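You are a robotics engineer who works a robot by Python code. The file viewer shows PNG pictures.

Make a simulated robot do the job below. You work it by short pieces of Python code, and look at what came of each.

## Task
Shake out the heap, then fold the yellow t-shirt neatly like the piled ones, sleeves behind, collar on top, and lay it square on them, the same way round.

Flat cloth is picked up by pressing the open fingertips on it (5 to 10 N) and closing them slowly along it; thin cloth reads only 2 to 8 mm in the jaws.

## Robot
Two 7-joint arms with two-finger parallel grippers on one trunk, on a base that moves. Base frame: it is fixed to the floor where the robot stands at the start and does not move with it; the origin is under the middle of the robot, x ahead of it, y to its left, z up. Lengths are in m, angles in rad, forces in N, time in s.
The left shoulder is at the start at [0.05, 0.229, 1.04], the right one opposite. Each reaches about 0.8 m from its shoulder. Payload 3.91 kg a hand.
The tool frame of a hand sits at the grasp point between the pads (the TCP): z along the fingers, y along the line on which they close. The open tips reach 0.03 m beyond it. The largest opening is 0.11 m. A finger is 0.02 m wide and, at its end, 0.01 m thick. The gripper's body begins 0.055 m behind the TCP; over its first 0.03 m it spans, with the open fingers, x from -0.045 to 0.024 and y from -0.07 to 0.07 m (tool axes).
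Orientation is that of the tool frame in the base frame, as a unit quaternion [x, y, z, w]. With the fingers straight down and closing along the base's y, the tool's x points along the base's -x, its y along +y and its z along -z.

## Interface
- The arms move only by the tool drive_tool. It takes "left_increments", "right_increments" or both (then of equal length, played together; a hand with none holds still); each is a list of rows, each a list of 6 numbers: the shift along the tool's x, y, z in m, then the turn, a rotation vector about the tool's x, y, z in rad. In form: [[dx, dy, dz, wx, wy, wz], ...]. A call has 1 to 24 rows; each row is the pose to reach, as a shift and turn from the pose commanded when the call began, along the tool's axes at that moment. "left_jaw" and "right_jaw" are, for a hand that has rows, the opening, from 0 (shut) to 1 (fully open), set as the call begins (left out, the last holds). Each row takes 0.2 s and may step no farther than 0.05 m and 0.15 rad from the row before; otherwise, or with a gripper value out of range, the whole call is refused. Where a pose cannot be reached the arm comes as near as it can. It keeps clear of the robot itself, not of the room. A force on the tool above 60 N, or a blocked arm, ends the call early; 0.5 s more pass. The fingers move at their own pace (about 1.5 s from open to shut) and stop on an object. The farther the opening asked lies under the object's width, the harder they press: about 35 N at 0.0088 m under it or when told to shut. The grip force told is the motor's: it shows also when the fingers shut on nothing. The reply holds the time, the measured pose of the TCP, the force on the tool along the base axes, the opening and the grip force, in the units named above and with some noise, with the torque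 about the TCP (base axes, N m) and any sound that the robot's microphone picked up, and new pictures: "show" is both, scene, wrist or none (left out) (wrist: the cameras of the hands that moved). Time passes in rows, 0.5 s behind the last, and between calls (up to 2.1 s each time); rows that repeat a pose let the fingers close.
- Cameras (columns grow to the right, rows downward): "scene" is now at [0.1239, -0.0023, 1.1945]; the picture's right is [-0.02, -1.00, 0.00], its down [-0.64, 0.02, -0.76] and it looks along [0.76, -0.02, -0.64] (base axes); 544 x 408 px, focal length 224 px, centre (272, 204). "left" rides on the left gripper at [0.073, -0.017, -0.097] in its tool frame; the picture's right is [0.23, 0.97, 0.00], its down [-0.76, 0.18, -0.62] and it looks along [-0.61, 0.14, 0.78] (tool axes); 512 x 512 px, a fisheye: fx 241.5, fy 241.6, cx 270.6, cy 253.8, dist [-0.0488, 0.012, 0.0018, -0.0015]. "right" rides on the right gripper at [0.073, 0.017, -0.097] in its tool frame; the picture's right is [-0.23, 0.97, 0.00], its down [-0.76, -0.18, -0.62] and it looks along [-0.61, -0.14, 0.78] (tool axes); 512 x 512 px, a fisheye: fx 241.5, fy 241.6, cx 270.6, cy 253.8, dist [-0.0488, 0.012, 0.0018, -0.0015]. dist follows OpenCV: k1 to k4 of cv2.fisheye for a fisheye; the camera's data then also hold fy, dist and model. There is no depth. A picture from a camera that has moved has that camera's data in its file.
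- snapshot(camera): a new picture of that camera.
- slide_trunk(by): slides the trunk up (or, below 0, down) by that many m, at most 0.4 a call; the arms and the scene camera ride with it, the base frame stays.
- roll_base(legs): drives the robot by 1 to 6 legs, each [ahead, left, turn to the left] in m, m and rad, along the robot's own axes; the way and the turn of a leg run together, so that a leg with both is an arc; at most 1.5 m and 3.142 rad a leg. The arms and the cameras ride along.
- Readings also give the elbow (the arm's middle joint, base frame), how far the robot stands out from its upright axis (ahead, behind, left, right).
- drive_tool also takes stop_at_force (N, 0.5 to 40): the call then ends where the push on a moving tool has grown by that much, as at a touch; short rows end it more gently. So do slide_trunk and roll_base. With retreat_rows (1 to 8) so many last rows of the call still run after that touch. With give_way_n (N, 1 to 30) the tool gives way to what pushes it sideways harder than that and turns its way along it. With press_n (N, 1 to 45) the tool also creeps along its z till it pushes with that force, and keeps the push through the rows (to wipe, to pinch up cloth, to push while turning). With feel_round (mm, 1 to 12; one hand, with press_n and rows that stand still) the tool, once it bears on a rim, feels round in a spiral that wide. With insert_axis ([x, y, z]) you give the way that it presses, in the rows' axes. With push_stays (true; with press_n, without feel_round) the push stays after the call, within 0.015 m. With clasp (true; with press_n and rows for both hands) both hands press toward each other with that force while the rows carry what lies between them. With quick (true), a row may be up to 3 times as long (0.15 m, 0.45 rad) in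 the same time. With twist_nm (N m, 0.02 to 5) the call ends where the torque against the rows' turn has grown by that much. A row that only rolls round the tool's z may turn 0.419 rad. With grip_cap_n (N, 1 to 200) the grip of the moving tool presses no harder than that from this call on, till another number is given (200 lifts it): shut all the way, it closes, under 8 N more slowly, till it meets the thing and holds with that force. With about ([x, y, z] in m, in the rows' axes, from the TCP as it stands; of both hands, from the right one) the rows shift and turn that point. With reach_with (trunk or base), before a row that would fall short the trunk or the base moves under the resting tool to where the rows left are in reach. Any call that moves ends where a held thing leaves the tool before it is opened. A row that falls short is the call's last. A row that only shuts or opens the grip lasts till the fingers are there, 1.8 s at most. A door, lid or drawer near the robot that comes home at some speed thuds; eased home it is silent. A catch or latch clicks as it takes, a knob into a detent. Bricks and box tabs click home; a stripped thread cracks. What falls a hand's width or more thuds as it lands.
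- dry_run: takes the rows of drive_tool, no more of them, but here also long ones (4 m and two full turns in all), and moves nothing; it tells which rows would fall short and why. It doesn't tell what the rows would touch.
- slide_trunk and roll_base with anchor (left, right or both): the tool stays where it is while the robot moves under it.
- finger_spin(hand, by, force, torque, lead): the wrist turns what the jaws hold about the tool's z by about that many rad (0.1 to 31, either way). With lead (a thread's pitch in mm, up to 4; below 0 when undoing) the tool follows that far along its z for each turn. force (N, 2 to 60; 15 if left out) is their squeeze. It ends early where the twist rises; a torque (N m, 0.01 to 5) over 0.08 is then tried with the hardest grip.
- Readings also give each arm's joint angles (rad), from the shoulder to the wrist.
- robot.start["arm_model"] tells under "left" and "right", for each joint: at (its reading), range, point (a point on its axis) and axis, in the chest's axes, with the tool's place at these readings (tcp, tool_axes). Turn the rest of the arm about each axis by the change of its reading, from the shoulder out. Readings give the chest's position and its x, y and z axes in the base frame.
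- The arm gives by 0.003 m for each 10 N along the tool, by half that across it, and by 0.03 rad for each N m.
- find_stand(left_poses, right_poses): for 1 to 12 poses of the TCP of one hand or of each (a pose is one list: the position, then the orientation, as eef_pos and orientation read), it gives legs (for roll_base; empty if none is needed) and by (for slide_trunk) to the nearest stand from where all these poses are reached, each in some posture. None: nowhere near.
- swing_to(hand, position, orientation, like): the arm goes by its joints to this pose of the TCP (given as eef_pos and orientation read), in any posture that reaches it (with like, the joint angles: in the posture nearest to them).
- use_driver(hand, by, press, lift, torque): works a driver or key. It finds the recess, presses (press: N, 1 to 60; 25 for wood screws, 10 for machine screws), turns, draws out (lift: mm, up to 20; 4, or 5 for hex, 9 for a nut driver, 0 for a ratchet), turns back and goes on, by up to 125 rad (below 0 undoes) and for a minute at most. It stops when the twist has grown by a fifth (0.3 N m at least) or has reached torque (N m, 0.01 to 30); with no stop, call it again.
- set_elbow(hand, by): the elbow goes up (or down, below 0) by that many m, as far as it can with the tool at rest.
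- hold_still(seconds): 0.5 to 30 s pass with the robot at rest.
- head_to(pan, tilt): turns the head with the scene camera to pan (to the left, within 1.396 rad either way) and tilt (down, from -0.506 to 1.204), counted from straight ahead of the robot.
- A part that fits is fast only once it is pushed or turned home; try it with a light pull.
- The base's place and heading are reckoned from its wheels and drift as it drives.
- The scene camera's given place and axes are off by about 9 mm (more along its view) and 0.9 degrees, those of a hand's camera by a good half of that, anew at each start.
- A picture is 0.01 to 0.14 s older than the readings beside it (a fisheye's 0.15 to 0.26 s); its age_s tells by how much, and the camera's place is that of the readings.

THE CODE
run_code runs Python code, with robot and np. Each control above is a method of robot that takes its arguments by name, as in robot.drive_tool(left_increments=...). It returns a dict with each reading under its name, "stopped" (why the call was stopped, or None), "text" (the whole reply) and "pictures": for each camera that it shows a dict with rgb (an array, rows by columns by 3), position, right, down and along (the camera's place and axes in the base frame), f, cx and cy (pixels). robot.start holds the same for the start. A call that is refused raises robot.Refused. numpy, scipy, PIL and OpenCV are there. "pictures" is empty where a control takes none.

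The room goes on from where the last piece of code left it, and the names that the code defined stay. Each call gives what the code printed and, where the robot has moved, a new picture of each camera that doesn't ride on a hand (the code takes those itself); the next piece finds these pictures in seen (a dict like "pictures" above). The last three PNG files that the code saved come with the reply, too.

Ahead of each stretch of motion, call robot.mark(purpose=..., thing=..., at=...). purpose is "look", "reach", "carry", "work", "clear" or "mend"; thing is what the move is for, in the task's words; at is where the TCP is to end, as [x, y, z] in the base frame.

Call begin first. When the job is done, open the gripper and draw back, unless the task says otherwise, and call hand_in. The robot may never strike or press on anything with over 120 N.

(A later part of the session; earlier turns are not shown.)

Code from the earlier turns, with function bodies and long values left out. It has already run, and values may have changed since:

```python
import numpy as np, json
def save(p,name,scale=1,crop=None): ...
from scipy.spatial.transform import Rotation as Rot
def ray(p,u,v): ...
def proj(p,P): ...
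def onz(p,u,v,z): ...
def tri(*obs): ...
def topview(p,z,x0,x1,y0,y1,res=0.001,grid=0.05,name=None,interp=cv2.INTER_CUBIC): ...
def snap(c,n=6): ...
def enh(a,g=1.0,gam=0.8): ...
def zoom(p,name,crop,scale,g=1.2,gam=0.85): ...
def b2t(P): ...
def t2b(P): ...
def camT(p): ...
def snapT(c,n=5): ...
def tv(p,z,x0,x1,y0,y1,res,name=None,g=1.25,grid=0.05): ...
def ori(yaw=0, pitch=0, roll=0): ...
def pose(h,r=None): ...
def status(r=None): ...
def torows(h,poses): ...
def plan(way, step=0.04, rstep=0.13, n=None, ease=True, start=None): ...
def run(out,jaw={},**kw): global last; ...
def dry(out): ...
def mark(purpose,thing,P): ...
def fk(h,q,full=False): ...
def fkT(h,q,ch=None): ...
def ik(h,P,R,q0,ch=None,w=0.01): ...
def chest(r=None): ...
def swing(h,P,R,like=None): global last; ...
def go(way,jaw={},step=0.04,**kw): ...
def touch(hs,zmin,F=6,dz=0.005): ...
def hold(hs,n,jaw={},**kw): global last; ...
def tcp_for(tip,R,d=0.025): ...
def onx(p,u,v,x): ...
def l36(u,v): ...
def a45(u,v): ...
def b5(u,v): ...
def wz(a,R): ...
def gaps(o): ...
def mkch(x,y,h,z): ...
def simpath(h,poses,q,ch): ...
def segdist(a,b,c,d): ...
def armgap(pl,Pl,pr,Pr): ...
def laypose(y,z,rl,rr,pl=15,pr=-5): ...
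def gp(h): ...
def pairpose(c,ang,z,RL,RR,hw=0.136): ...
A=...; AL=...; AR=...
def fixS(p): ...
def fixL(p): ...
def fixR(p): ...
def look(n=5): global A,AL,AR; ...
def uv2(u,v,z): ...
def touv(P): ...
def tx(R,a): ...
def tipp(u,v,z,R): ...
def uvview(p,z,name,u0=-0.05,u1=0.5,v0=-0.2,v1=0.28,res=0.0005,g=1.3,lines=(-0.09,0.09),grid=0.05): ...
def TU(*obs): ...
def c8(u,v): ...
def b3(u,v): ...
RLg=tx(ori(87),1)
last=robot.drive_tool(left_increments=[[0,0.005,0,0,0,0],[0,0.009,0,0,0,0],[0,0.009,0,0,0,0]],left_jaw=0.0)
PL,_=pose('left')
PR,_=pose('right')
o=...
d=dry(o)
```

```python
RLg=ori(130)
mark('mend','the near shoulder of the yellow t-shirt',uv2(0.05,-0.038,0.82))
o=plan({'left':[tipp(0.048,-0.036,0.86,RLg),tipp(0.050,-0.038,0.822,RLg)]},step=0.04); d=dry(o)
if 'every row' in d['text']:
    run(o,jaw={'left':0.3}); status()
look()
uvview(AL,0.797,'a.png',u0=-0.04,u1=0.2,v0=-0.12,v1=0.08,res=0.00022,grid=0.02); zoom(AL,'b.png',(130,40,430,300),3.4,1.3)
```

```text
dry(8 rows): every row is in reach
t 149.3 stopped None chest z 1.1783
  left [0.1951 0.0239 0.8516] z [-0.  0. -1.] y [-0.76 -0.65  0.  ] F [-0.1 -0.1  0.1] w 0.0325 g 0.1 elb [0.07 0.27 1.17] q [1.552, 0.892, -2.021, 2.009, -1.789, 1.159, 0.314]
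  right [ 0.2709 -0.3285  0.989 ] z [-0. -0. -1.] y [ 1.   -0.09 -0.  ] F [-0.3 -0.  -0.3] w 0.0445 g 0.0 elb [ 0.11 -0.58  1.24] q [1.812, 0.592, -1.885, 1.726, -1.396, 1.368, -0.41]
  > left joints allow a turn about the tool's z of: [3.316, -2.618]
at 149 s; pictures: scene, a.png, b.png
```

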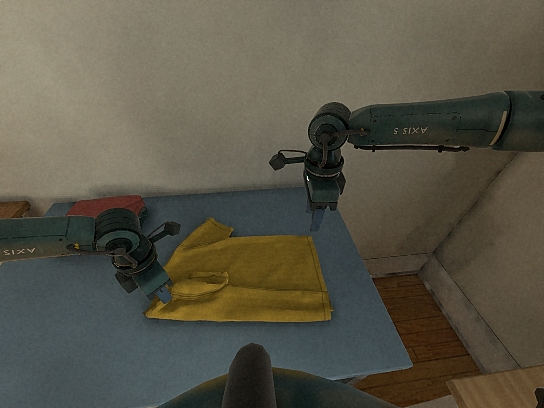

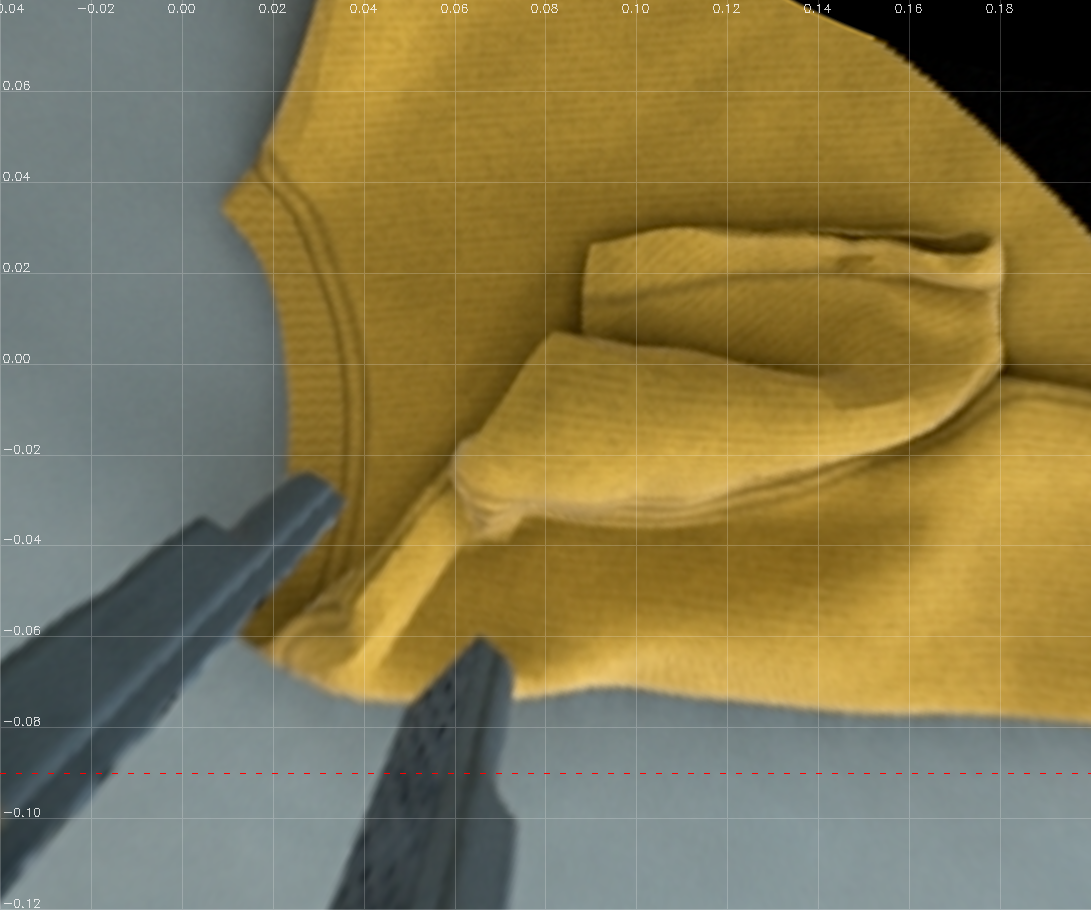

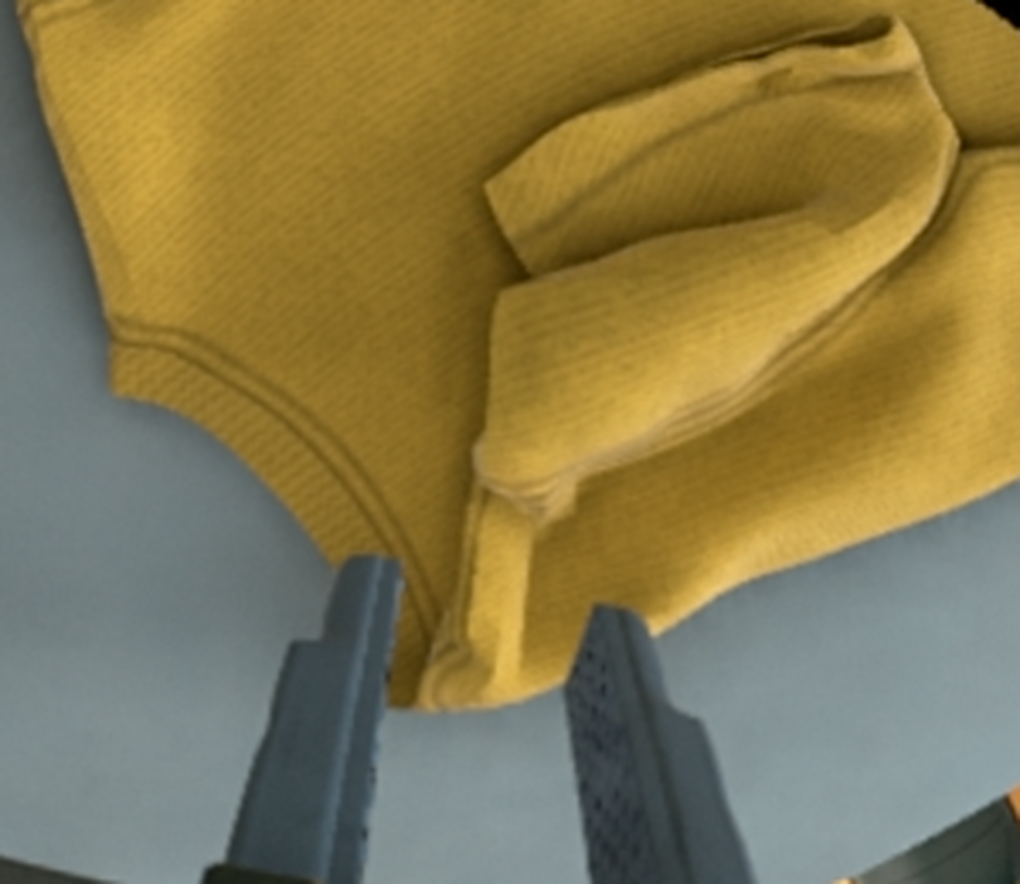

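```python
go({'left':[tipp(0.054,-0.039,0.785,RLg)]},step=0.018)
hold(['left'],1,jaw={'left':0}); status()
if last['left_width']>0.0012:
    go({'left':[tipp(0.052,-0.048,0.798,ori(130)),tipp(0.047,-0.070,0.800,ori(134)),tipp(0.046,-0.074,0.790,ori(136))]},step=0.01); status()
look()
uvview(AL,0.786,'a.png',u0=-0.04,u1=0.26,v0=-0.15,v1=0.1,res=0.00028,grid=0.02); zoom(A,'c.png',(135,200,345,340),5.5,1.7)
```

```text
t 151.3 stopped None chest z 1.1794
  left [0.1948 0.021  0.8155] z [-0.  0. -1.] y [-0.77 -0.64  0.  ] F [-0.  -0.4  0. ] w 0.0025 g 34.9 elb [0.08 0.26 1.15] q [1.485, 0.843, -2.063, 1.944, -1.85, 1.082, 0.328]
  right [ 0.2709 -0.3284  0.989 ] z [-0. -0. -1.] y [ 1.   -0.09 -0.  ] F [-0.1 -0.2 -0.1] w 0.0445 g 0.1 elb [ 0.11 -0.58  1.24] q [1.81, 0.592, -1.887, 1.726, -1.398, 1.367, -0.41]
  > left joints allow a turn about the tool's z of: [3.316, -2.793]
t 152.9 stopped None chest z 1.1795
  left [0.1611 0.0328 0.8202] z [ 0. -0. -1.] y [-0.69 -0.72  0.  ] F [-0.  -0.4 -0.2] w 0.0025 g 34.7 elb [0.06 0.28 1.15] q [1.477, 0.939, -2.072, 2.077, -1.93, 1.101, 0.49]
  right [ 0.2709 -0.3285  0.989 ] z [-0. -0. -1.] y [ 1.   -0.09 -0.  ] F [ 0.1  0.  -0.1] w 0.0445 g 0.0 elb [ 0.11 -0.58  1.24] q [1.81, 0.592, -1.887, 1.726, -1.398, 1.367, -0.41]
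  > left joints allow a turn about the tool's z of: [3.491, -2.618]
at 153 s; pictures: scene, a.png, c.png
```

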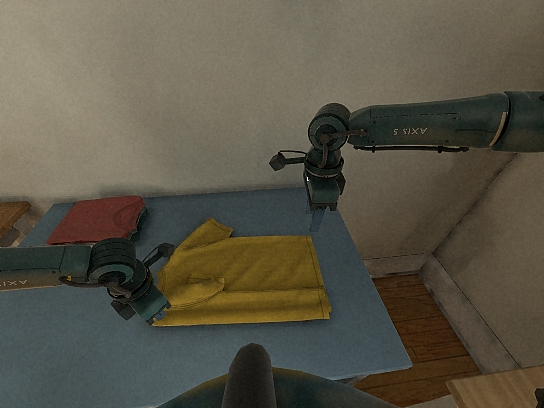

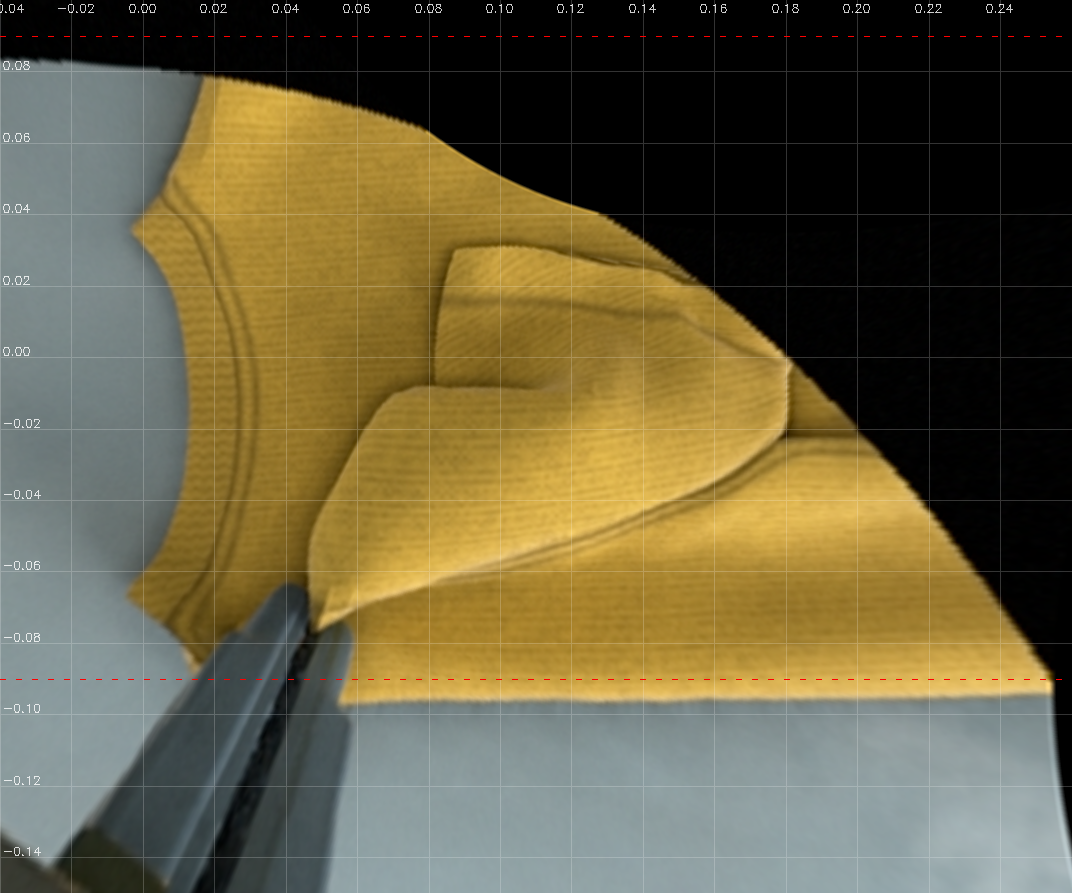

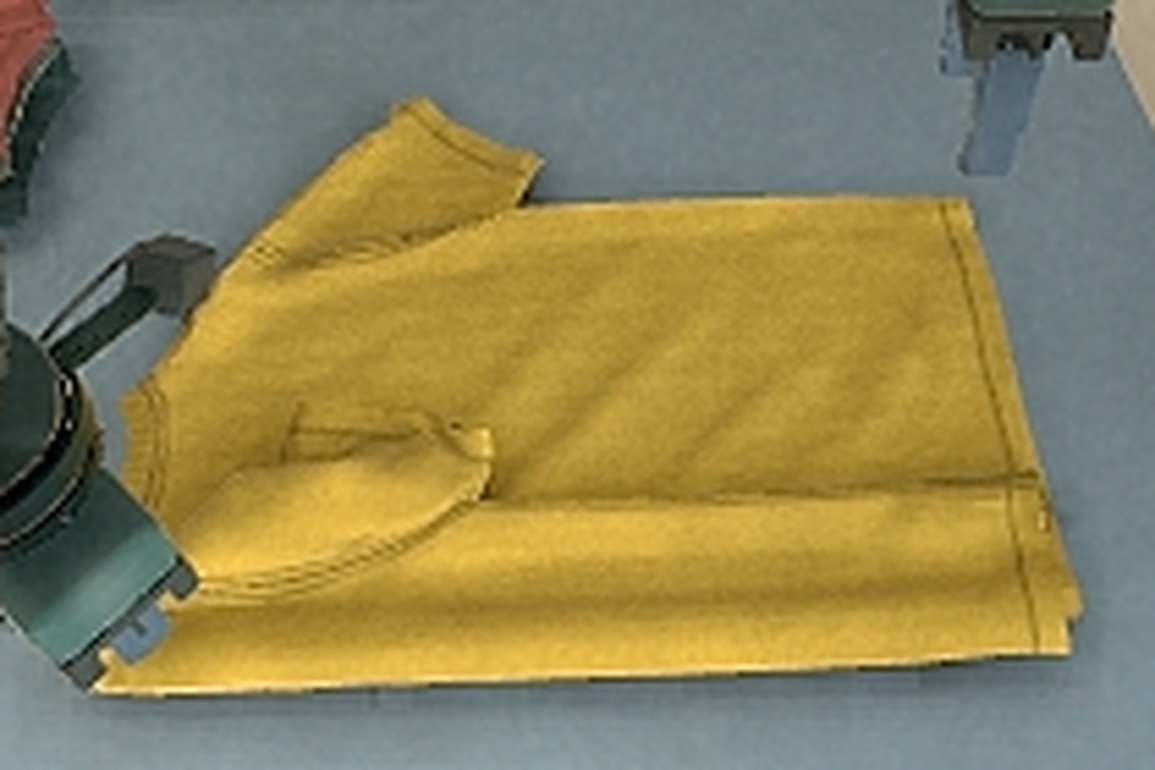

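```python
def lean(R,a):  # turn about the closing axis; a>0: fingers point toward the camera's side
    return R@Rot.from_euler('y',a,degrees=True).as_matrix()
RLg=tx(lean(ori(138),22),-2); RRg=tx(ori(-95),2)
print(RLg.round(2),RRg.round(2))
mark('reach','the far sleeve and hem corner of the yellow t-shirt',uv2(0.091,0.203,0.82))
hold(['left'],1,jaw={'left':0.2})
PL,_=pose('left'); PR,_=pose('right')
o=plan({'left':[(PL+[0,0,0.05],None),tipp(0.06,0.07,0.875,lean(ori(138),12)),tipp(0.088,0.197,0.845,RLg)],'right':[(PR+[0.01,0,-0.015],None),tipp(0.405,0.12,0.90,RRg),tipp(0.408,0.162,0.84,RRg)]},step=0.04); d=dry(o)
if 'every row' in d['text']:
    run(o,jaw={'left':0.4,'right':0.4}); status()
look()
uvview(AL,0.784,'a.png',u0=-0.03,u1=0.27,v0=0.0,v1=0.27,res=0.00028,grid=0.02,lines=(0.08,)); uvview(AR,0.785,'b.png',u0=0.25,u1=0.48,v0=-0.11,v1=0.22,res=0.00035,grid=0.02); uvview(A,0.784,'c.png',g=1.7);
```

```text
[[ 0.69 -0.68  0.25]
 [-0.62 -0.73 -0.28]
 [ 0.37  0.03 -0.93]] [[ 0.09  1.   -0.03]
 [ 1.   -0.09  0.  ]
 [ 0.   -0.03 -1.  ]]
dry(11 rows): every row is in reach
t 156.4 stopped None chest z 1.1791
  left [ 0.4195 -0.0284  0.8713] z [ 0.25 -0.27 -0.93] y [-0.68 -0.73  0.03] F [-0.1 -0.3 -0.3] w 0.0434 g 0.0 elb [0.13 0.18 1.14] q [1.429, 0.555, -1.772, 1.192, -1.511, 0.899, -0.103]
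  right [ 0.3617 -0.3512  0.87  ] z [-0.04  0.   -1.  ] y [ 1.   -0.08 -0.04] F [0.1 0.2 0.4] w 0.0445 g 0.0 elb [ 0.14 -0.52  1.16] q [1.525, 0.401, -1.913, 1.155, -1.431, 1.251, -0.773]
  > left joints allow a turn about the tool's z of: [2.793, -3.142]
  > right joints allow a turn about the tool's z of: [3.84, -2.094]
at 156 s; pictures: scene, a.png, b.png, c.png
```

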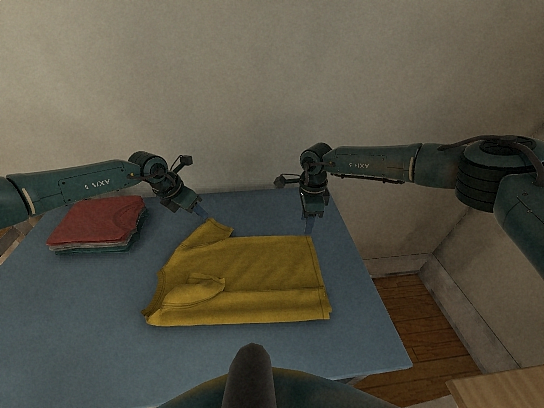

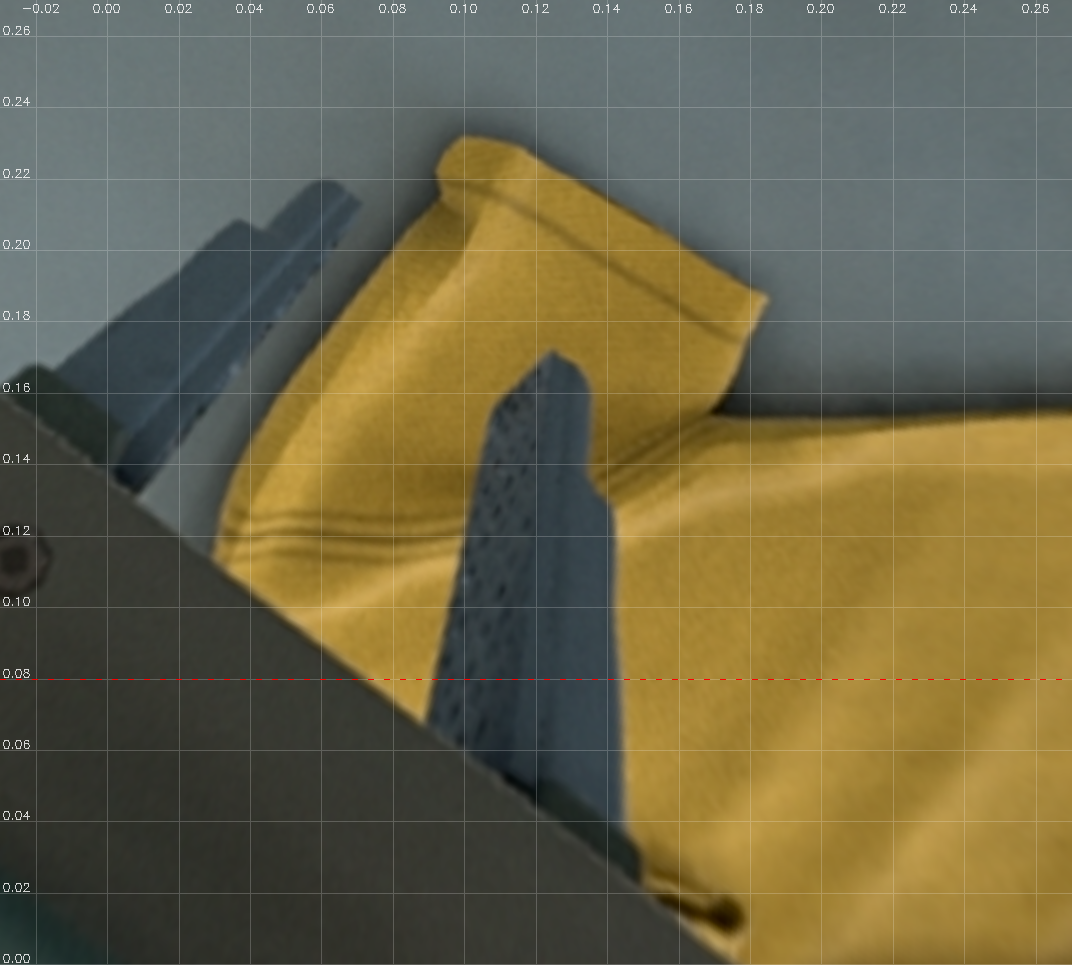

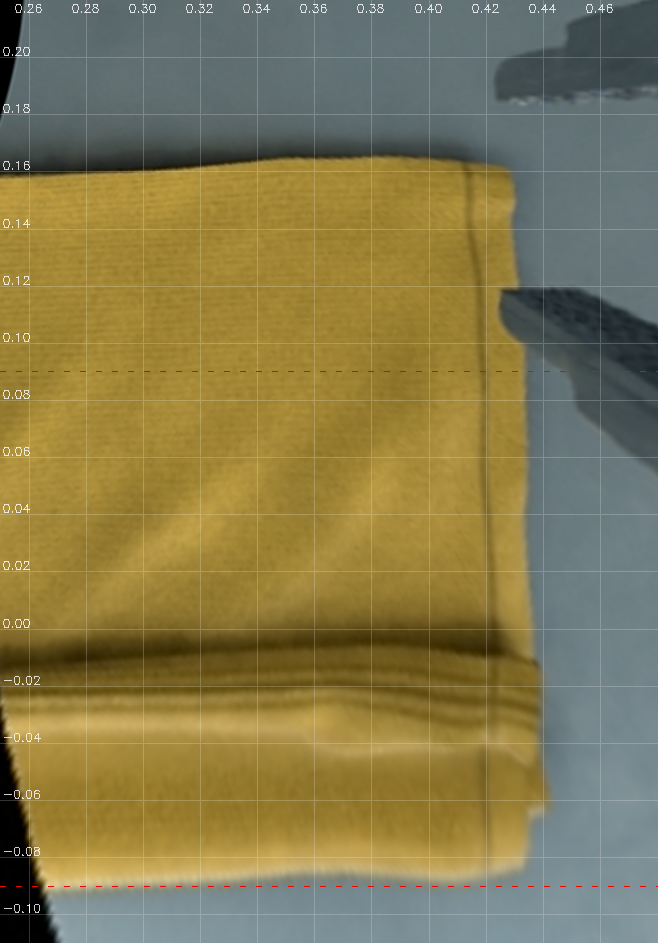

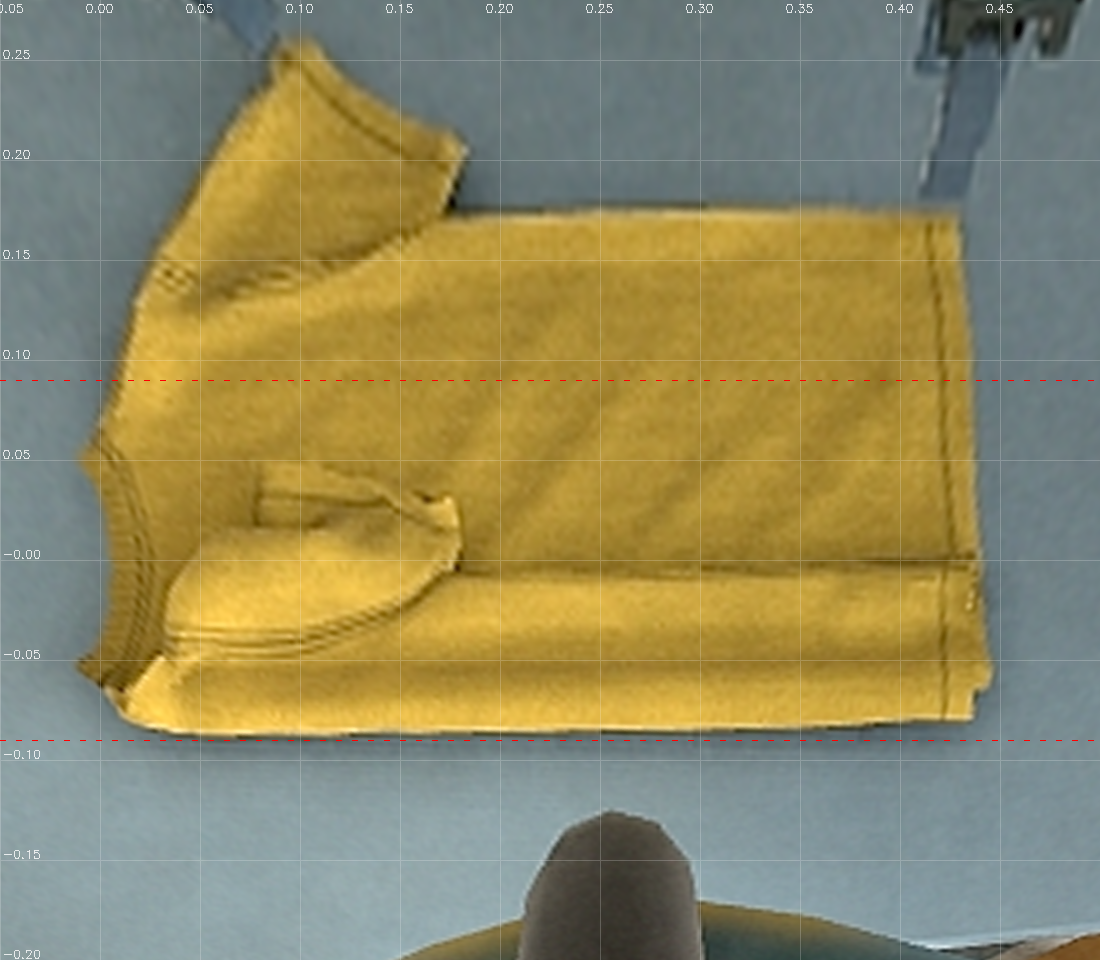

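```python
go({'left':[tipp(0.089,0.203,0.81,RLg),tipp(0.089,0.203,0.790,RLg)],'right':[tipp(0.408,0.161,0.808,RRg),tipp(0.408,0.161,0.789,RRg)]},step=0.02)
mark('work','the far sleeve and hem corner of the yellow t-shirt',uv2(0.10,0.19,0.812))
hold(['left','right'],7,press_n=5); status()
look(3)
zoom(AL,'a.png',(130,70,430,320),3,1.2); zoom(AR,'b.png',(130,70,430,320),3,1.2)
```

```text
t 159.1 stopped None chest z 1.1793
  left [ 0.4286 -0.0328  0.8077] z [ 0.26 -0.28 -0.92] y [-0.68 -0.73  0.03] F [-0.7  0.4  4.3] w 0.0434 g 0.1 elb [0.14 0.16 1.1 ] q [1.295, 0.459, -1.754, 0.997, -1.496, 0.803, -0.218]
  right [ 0.3614 -0.3503  0.8153] z [-0.04  0.   -1.  ] y [ 1.   -0.09 -0.04] F [ 0.1 -0.3  3.7] w 0.0445 g 0.0 elb [ 0.14 -0.51  1.13] q [1.419, 0.351, -1.927, 1.045, -1.463, 1.175, -0.805]
  > left joints allow a turn about the tool's z of: [2.793, -3.316]
  > right joints allow a turn about the tool's z of: [3.84, -2.094]
at 159 s; pictures: scene, a.png, b.png
```

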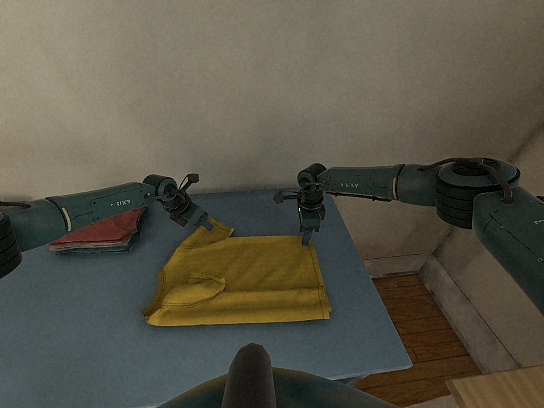

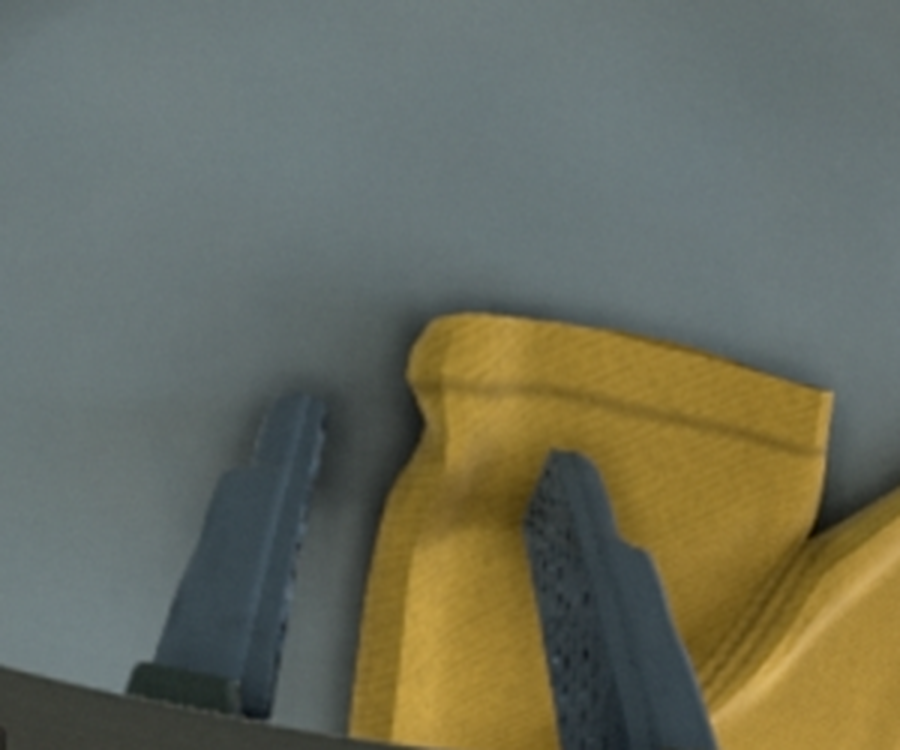

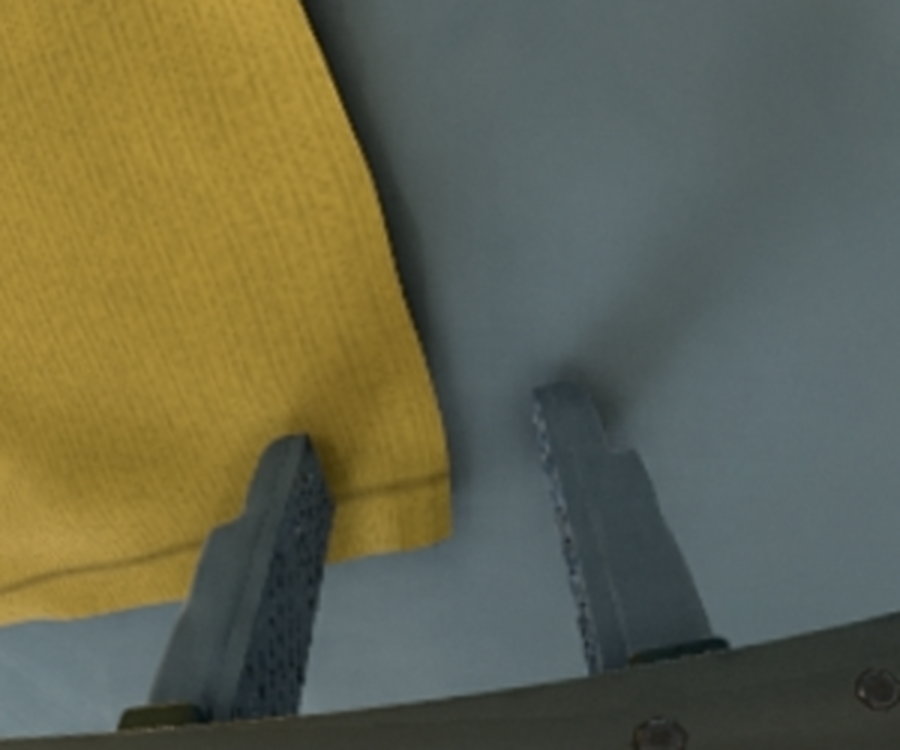

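```python
def closeshift(sh,press=5):
    global last
    a={}
    for h,s in sh.items():
        a[h+'_increments']=[[0,s*k,0,0,0,0] for k in (0.6,1,1,1)]; a[h+'_jaw']=0.0
    if press: a['press_n']=press
    last=robot.drive_tool(**a); return last
closeshift({'left':0.017,'right':-0.017}); status()
def tipuv(h):
    P,R=pose(h); T=P+0.03*R[:,2]; return touv(T),round(T[2],4)
print(tipuv('left'),tipuv('right'))
look(3)
zoom(AL,'a.png',(130,70,430,320),3,1.2); zoom(AR,'b.png',(130,70,430,320),3,1.2); uvview(A,0.784,'c.png',g=1.7);
```

```text
t 160.8 stopped None chest z 1.1792
  left [ 0.417  -0.0459  0.8083] z [ 0.26 -0.28 -0.92] y [-0.68 -0.73  0.03] F [-0.3 -0.5  4.7] w 0.0025 g 34.8 elb [0.14 0.16 1.1 ] q [1.307, 0.471, -1.78, 1.079, -1.545, 0.784, -0.126]
  right [ 0.3446 -0.3482  0.8159] z [-0.04  0.   -1.  ] y [ 1.   -0.09 -0.04] F [ 0.5 -0.9  4.9] w 0.0025 g 34.9 elb [ 0.14 -0.52  1.13] q [1.433, 0.391, -1.941, 1.155, -1.489, 1.161, -0.733]
  > left joints allow a turn about the tool's z of: [2.793, -3.142]
  > right joints allow a turn about the tool's z of: [3.665, -2.269]
(array([0.1069, 0.197 ]), np.float64(0.7806)) (array([0.4072, 0.1442]), np.float64(0.7859))
at 161 s; pictures: scene, a.png, b.png, c.png
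```

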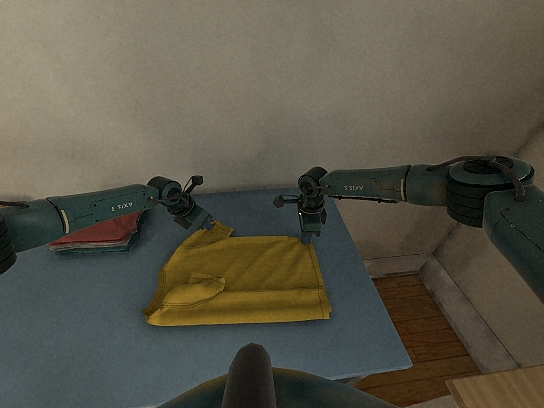

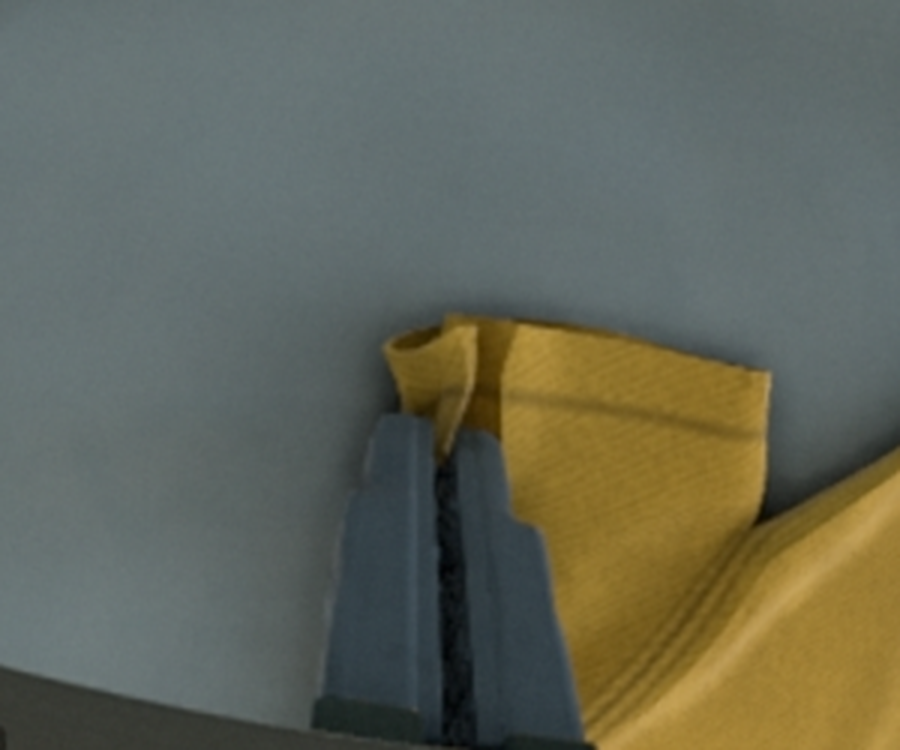

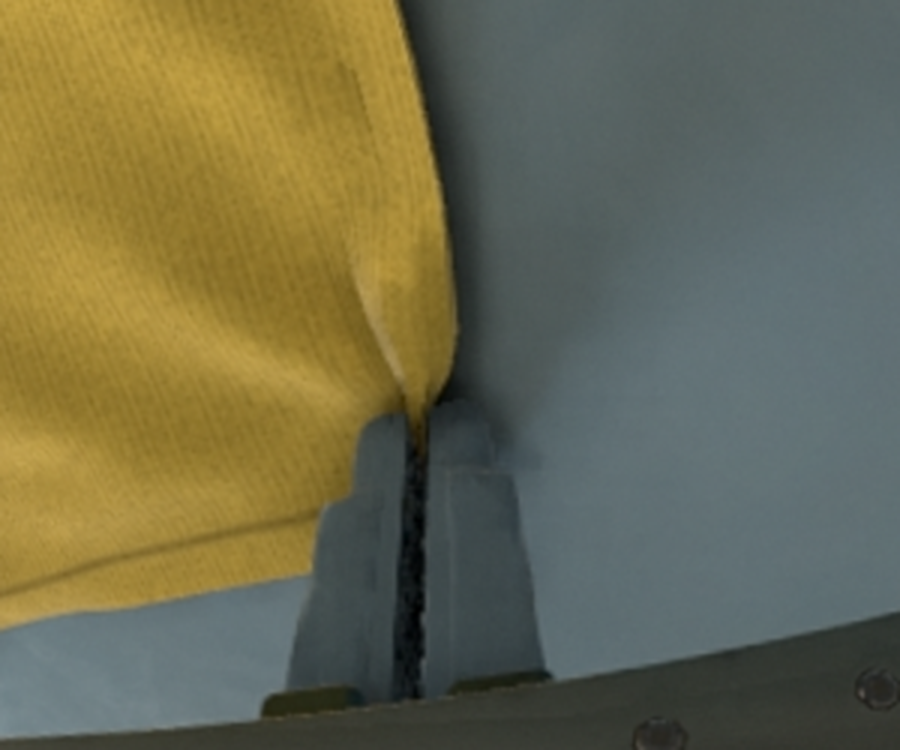

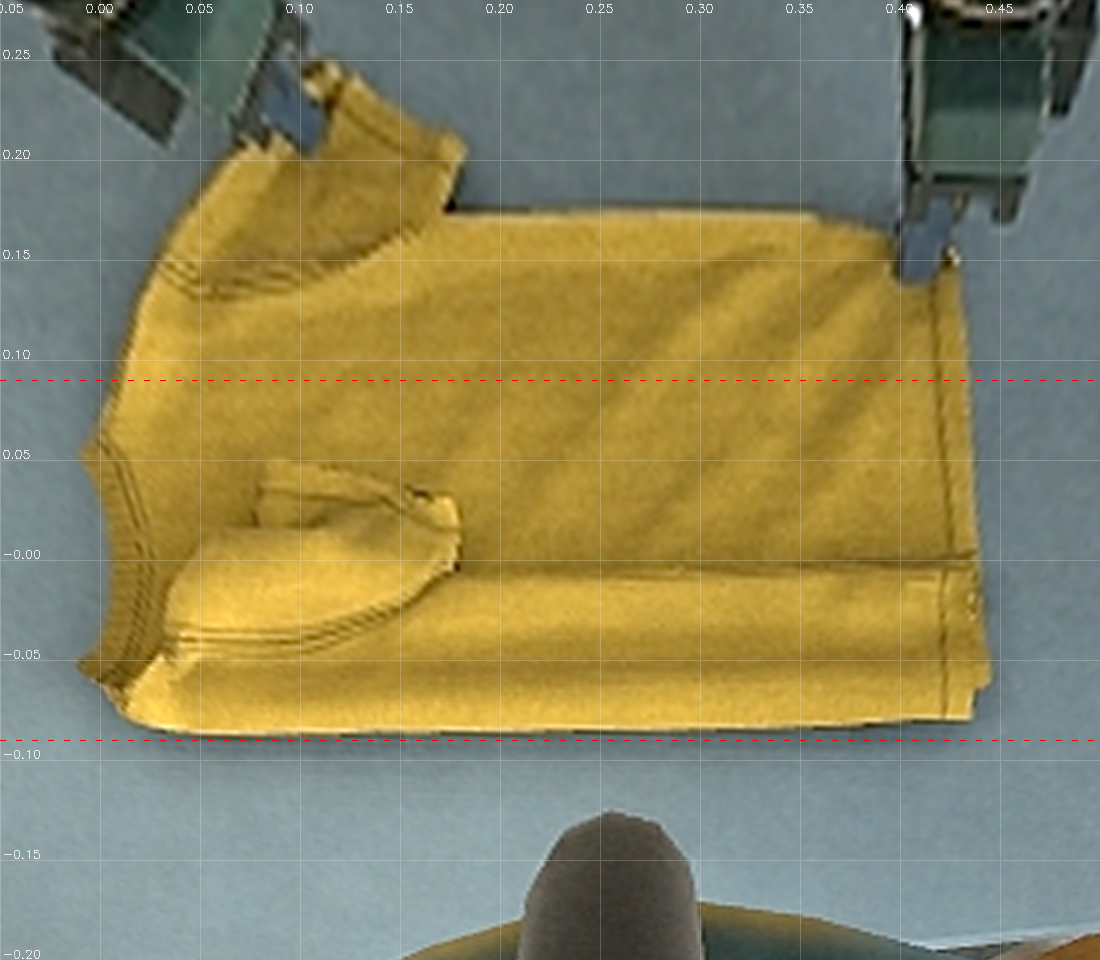

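```python
WL=[];WR=[]
for th,yaw,ln in [(25,132,26),(55,115,30),(90,85,32),(125,58,25),(152,44,15)]:
    c,s=np.cos(np.radians(th)),np.sin(np.radians(th))
    RLr=0.112 if th<=90 else (0.106 if th<140 else 0.103); RRr=0.052 if th<=90 else (0.047 if th<140 else 0.043)
    WL.append(tipp(0.104,0.081+RLr*c,0.782+0.108*s,lean(ori(yaw),ln)))
    WR.append(tipp(0.410,0.092+RRr*c,0.787+0.048*s,ori(-95)))
o=plan({'left':WL,'right':WR},step=0.022,rstep=0.13); d=dry(o)
if 'every row' in d['text']:
    mark('work','fold the far side of the yellow t-shirt in',WL[-1][0])
    run(o); status()
look()
uvview(AL,0.787,'a.png',g=1.3,lines=(-0.097,0.081)); uvview(AR,0.787,'b.png',lines=(-0.086,0.092)); zoom(A,'c.png',(135,200,345,340),5.5,1.7)
```

```text
dry(16 rows): every row is in reach
t 164.7 stopped None chest z 1.1781
  left [ 0.2257 -0.0248  0.8593] z [-0.19 -0.18 -0.96] y [-0.69  0.72  0.01] F [ 0.2 -0.6 -0.1] w 0.0025 g 35.1 elb [0.09 0.24 1.13] q [1.367, 0.78, -1.735, 1.737, -1.496, 1.257, -1.447]
  right [ 0.2532 -0.343   0.8375] z [-0.  0. -1.] y [ 1.   -0.08 -0.  ] F [-0.2 -0.  -0.2] w 0.0025 g 34.8 elb [ 0.12 -0.58  1.16] q [1.524, 0.593, -1.995, 1.695, -1.667, 1.127, -0.377]
  > left joints allow a turn about the tool's z of: [1.571, -4.363]
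  > right joints allow a turn about the tool's z of: [3.316, -2.618]
at 165 s; pictures: scene, a.png, b.png, c.png
```

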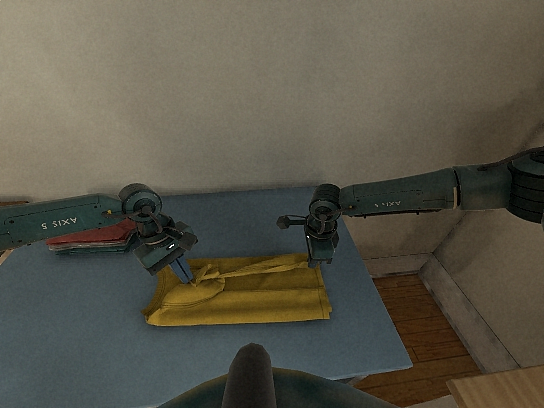

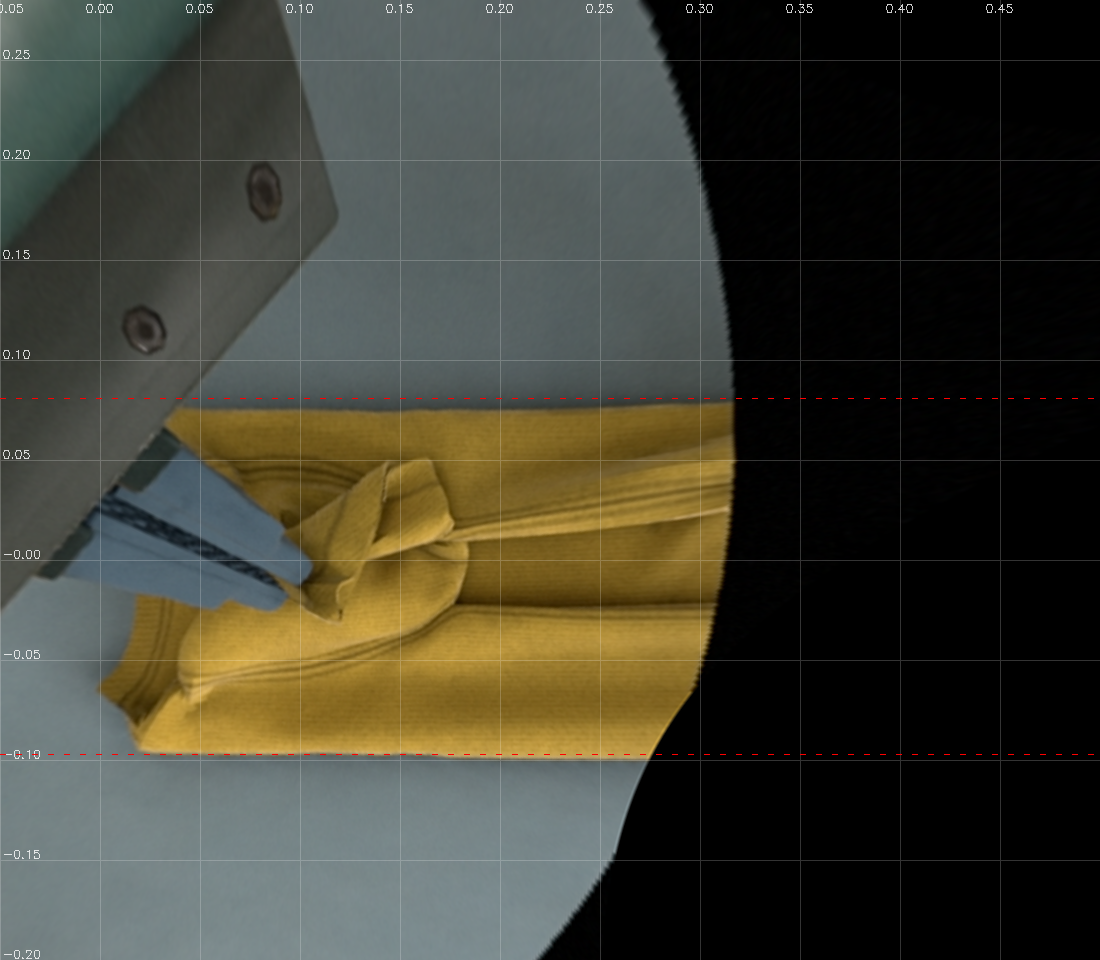

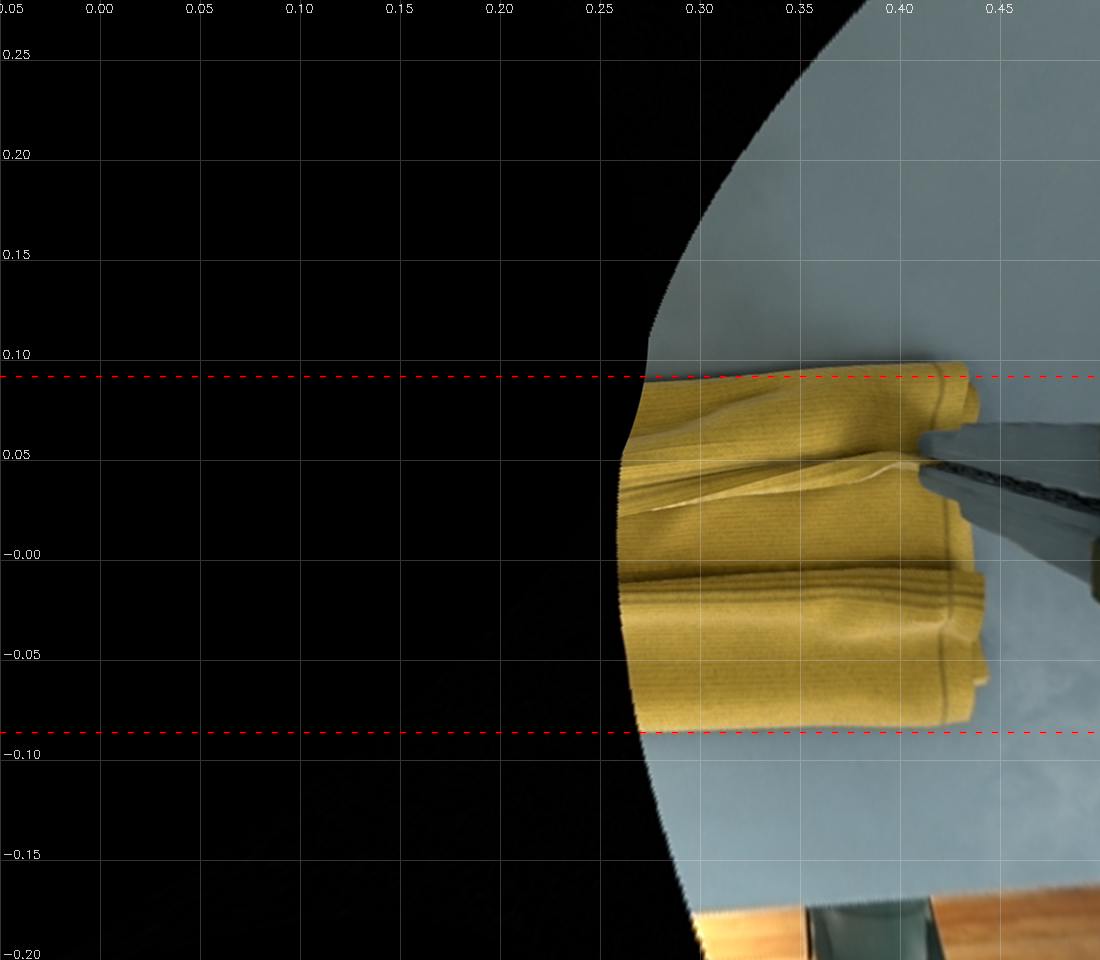

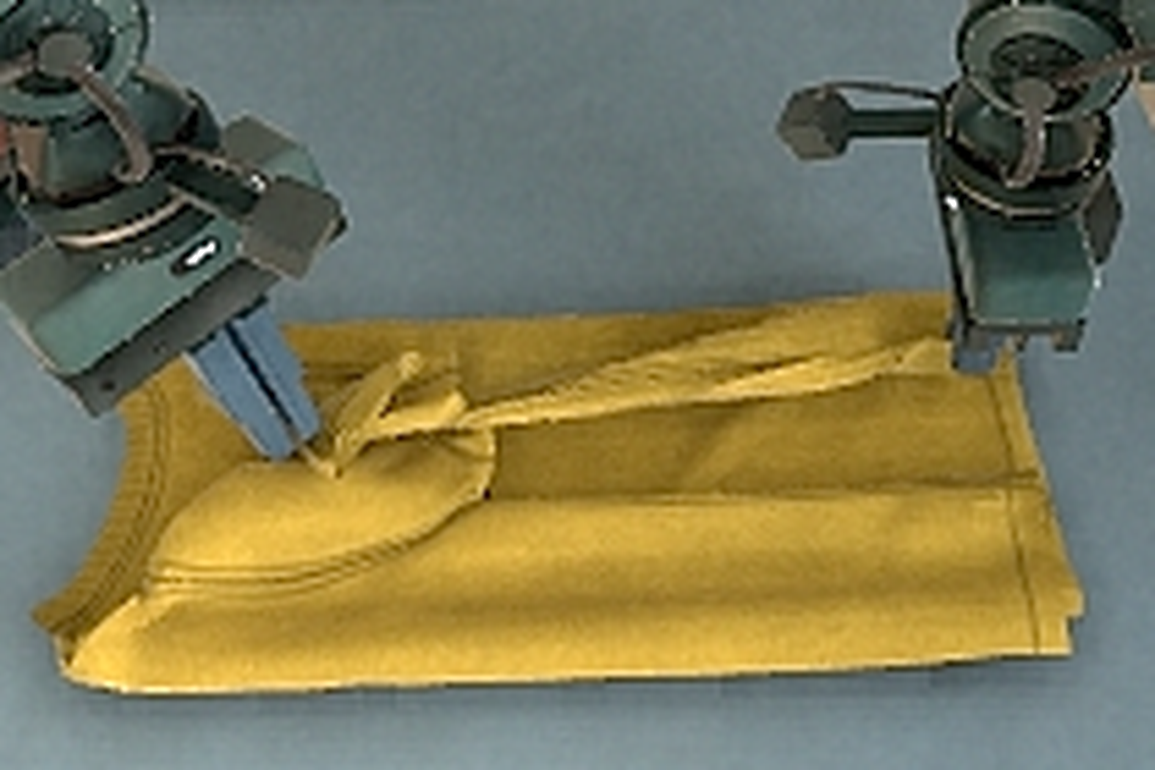

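```python
go({'left':[tipp(0.108,-0.020,0.815,lean(ori(42),8)),tipp(0.110,-0.020,0.801,lean(ori(42),5))],'right':[tipp(0.410,0.048,0.801,ori(-95)),tipp(0.410,0.046,0.795,ori(-95))]},step=0.012); status()
mark('clear','the yellow t-shirt',uv2(0.06,0.0,0.93))
hold(['left','right'],1,jaw={'left':0.25,'right':0.25})
PL,_=pose('left'); PR,_=pose('right')
o=plan({'left':[(PL+[0,0,0.04],None),tipp(0.05,0.0,0.92,ori(75))],'right':[(PR+[0,0,0.04],None),tipp(0.38,0.02,0.92,ori(-95))]},step=0.04); d=dry(o)
if 'every row' in d['text']: run(o); status()
look()
uvview(AL,0.787,'a.png',g=1.3,v0=-0.15,v1=0.15,u1=0.28,res=0.0003,lines=(-0.097,0.081)); uvview(AR,0.787,'b.png',v0=-0.15,v1=0.15,u0=0.15,res=0.0004,lines=(-0.086,0.092)); zoom(A,'c.png',(135,230,345,340),5.5,1.7)
```

```text
t 165.9 stopped None chest z 1.1783
  left [ 0.2099 -0.0355  0.831 ] z [-0.06 -0.06 -1.  ] y [-0.67  0.74 -0.  ] F [-0.2 -0.3  0.1] w 0.0025 g 35.3 elb [0.1  0.23 1.12] q [1.372, 0.731, -1.84, 1.85, -1.754, 1.199, -1.227]
  right [ 0.2451 -0.3413  0.8251] z [ 0.01  0.   -1.  ] y [ 1.   -0.09  0.01] F [ 0.3 -0.2  0.7] w 0.0025 g 35.1 elb [ 0.12 -0.58  1.15] q [1.501, 0.592, -2.009, 1.712, -1.71, 1.105, -0.332]
  > left joints allow a turn about the tool's z of: [1.745, -4.363]
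  > right joints allow a turn about the tool's z of: [3.316, -2.618]
dry(6 rows): every row is in reach
t 168.8 stopped None chest z 1.1802
  left [0.2348 0.0219 0.9506] z [-0. -0. -1.] y [-0.97  0.26  0.  ] F [-0.2 -0.3 -0.3] w 0.0274 g 0.1 elb [0.07 0.27 1.18] q [1.58, 0.909, -1.712, 1.946, -1.613, 1.443, -0.773]
  right [ 0.2232 -0.3093  0.9502] z [-0. -0. -1.] y [ 1.   -0.09 -0.  ] F [ 0.3 -0.5  0.2] w 0.0274 g 0.0 elb [ 0.11 -0.58  1.21] q [1.726, 0.6, -1.887, 1.902, -1.52, 1.316, -0.225]
  > left joints allow a turn about the tool's z of: [2.094, -3.665]
  > right joints allow a turn about the tool's z of: [3.142, -2.793]
at 169 s; pictures: scene, a.png, b.png, c.png
```

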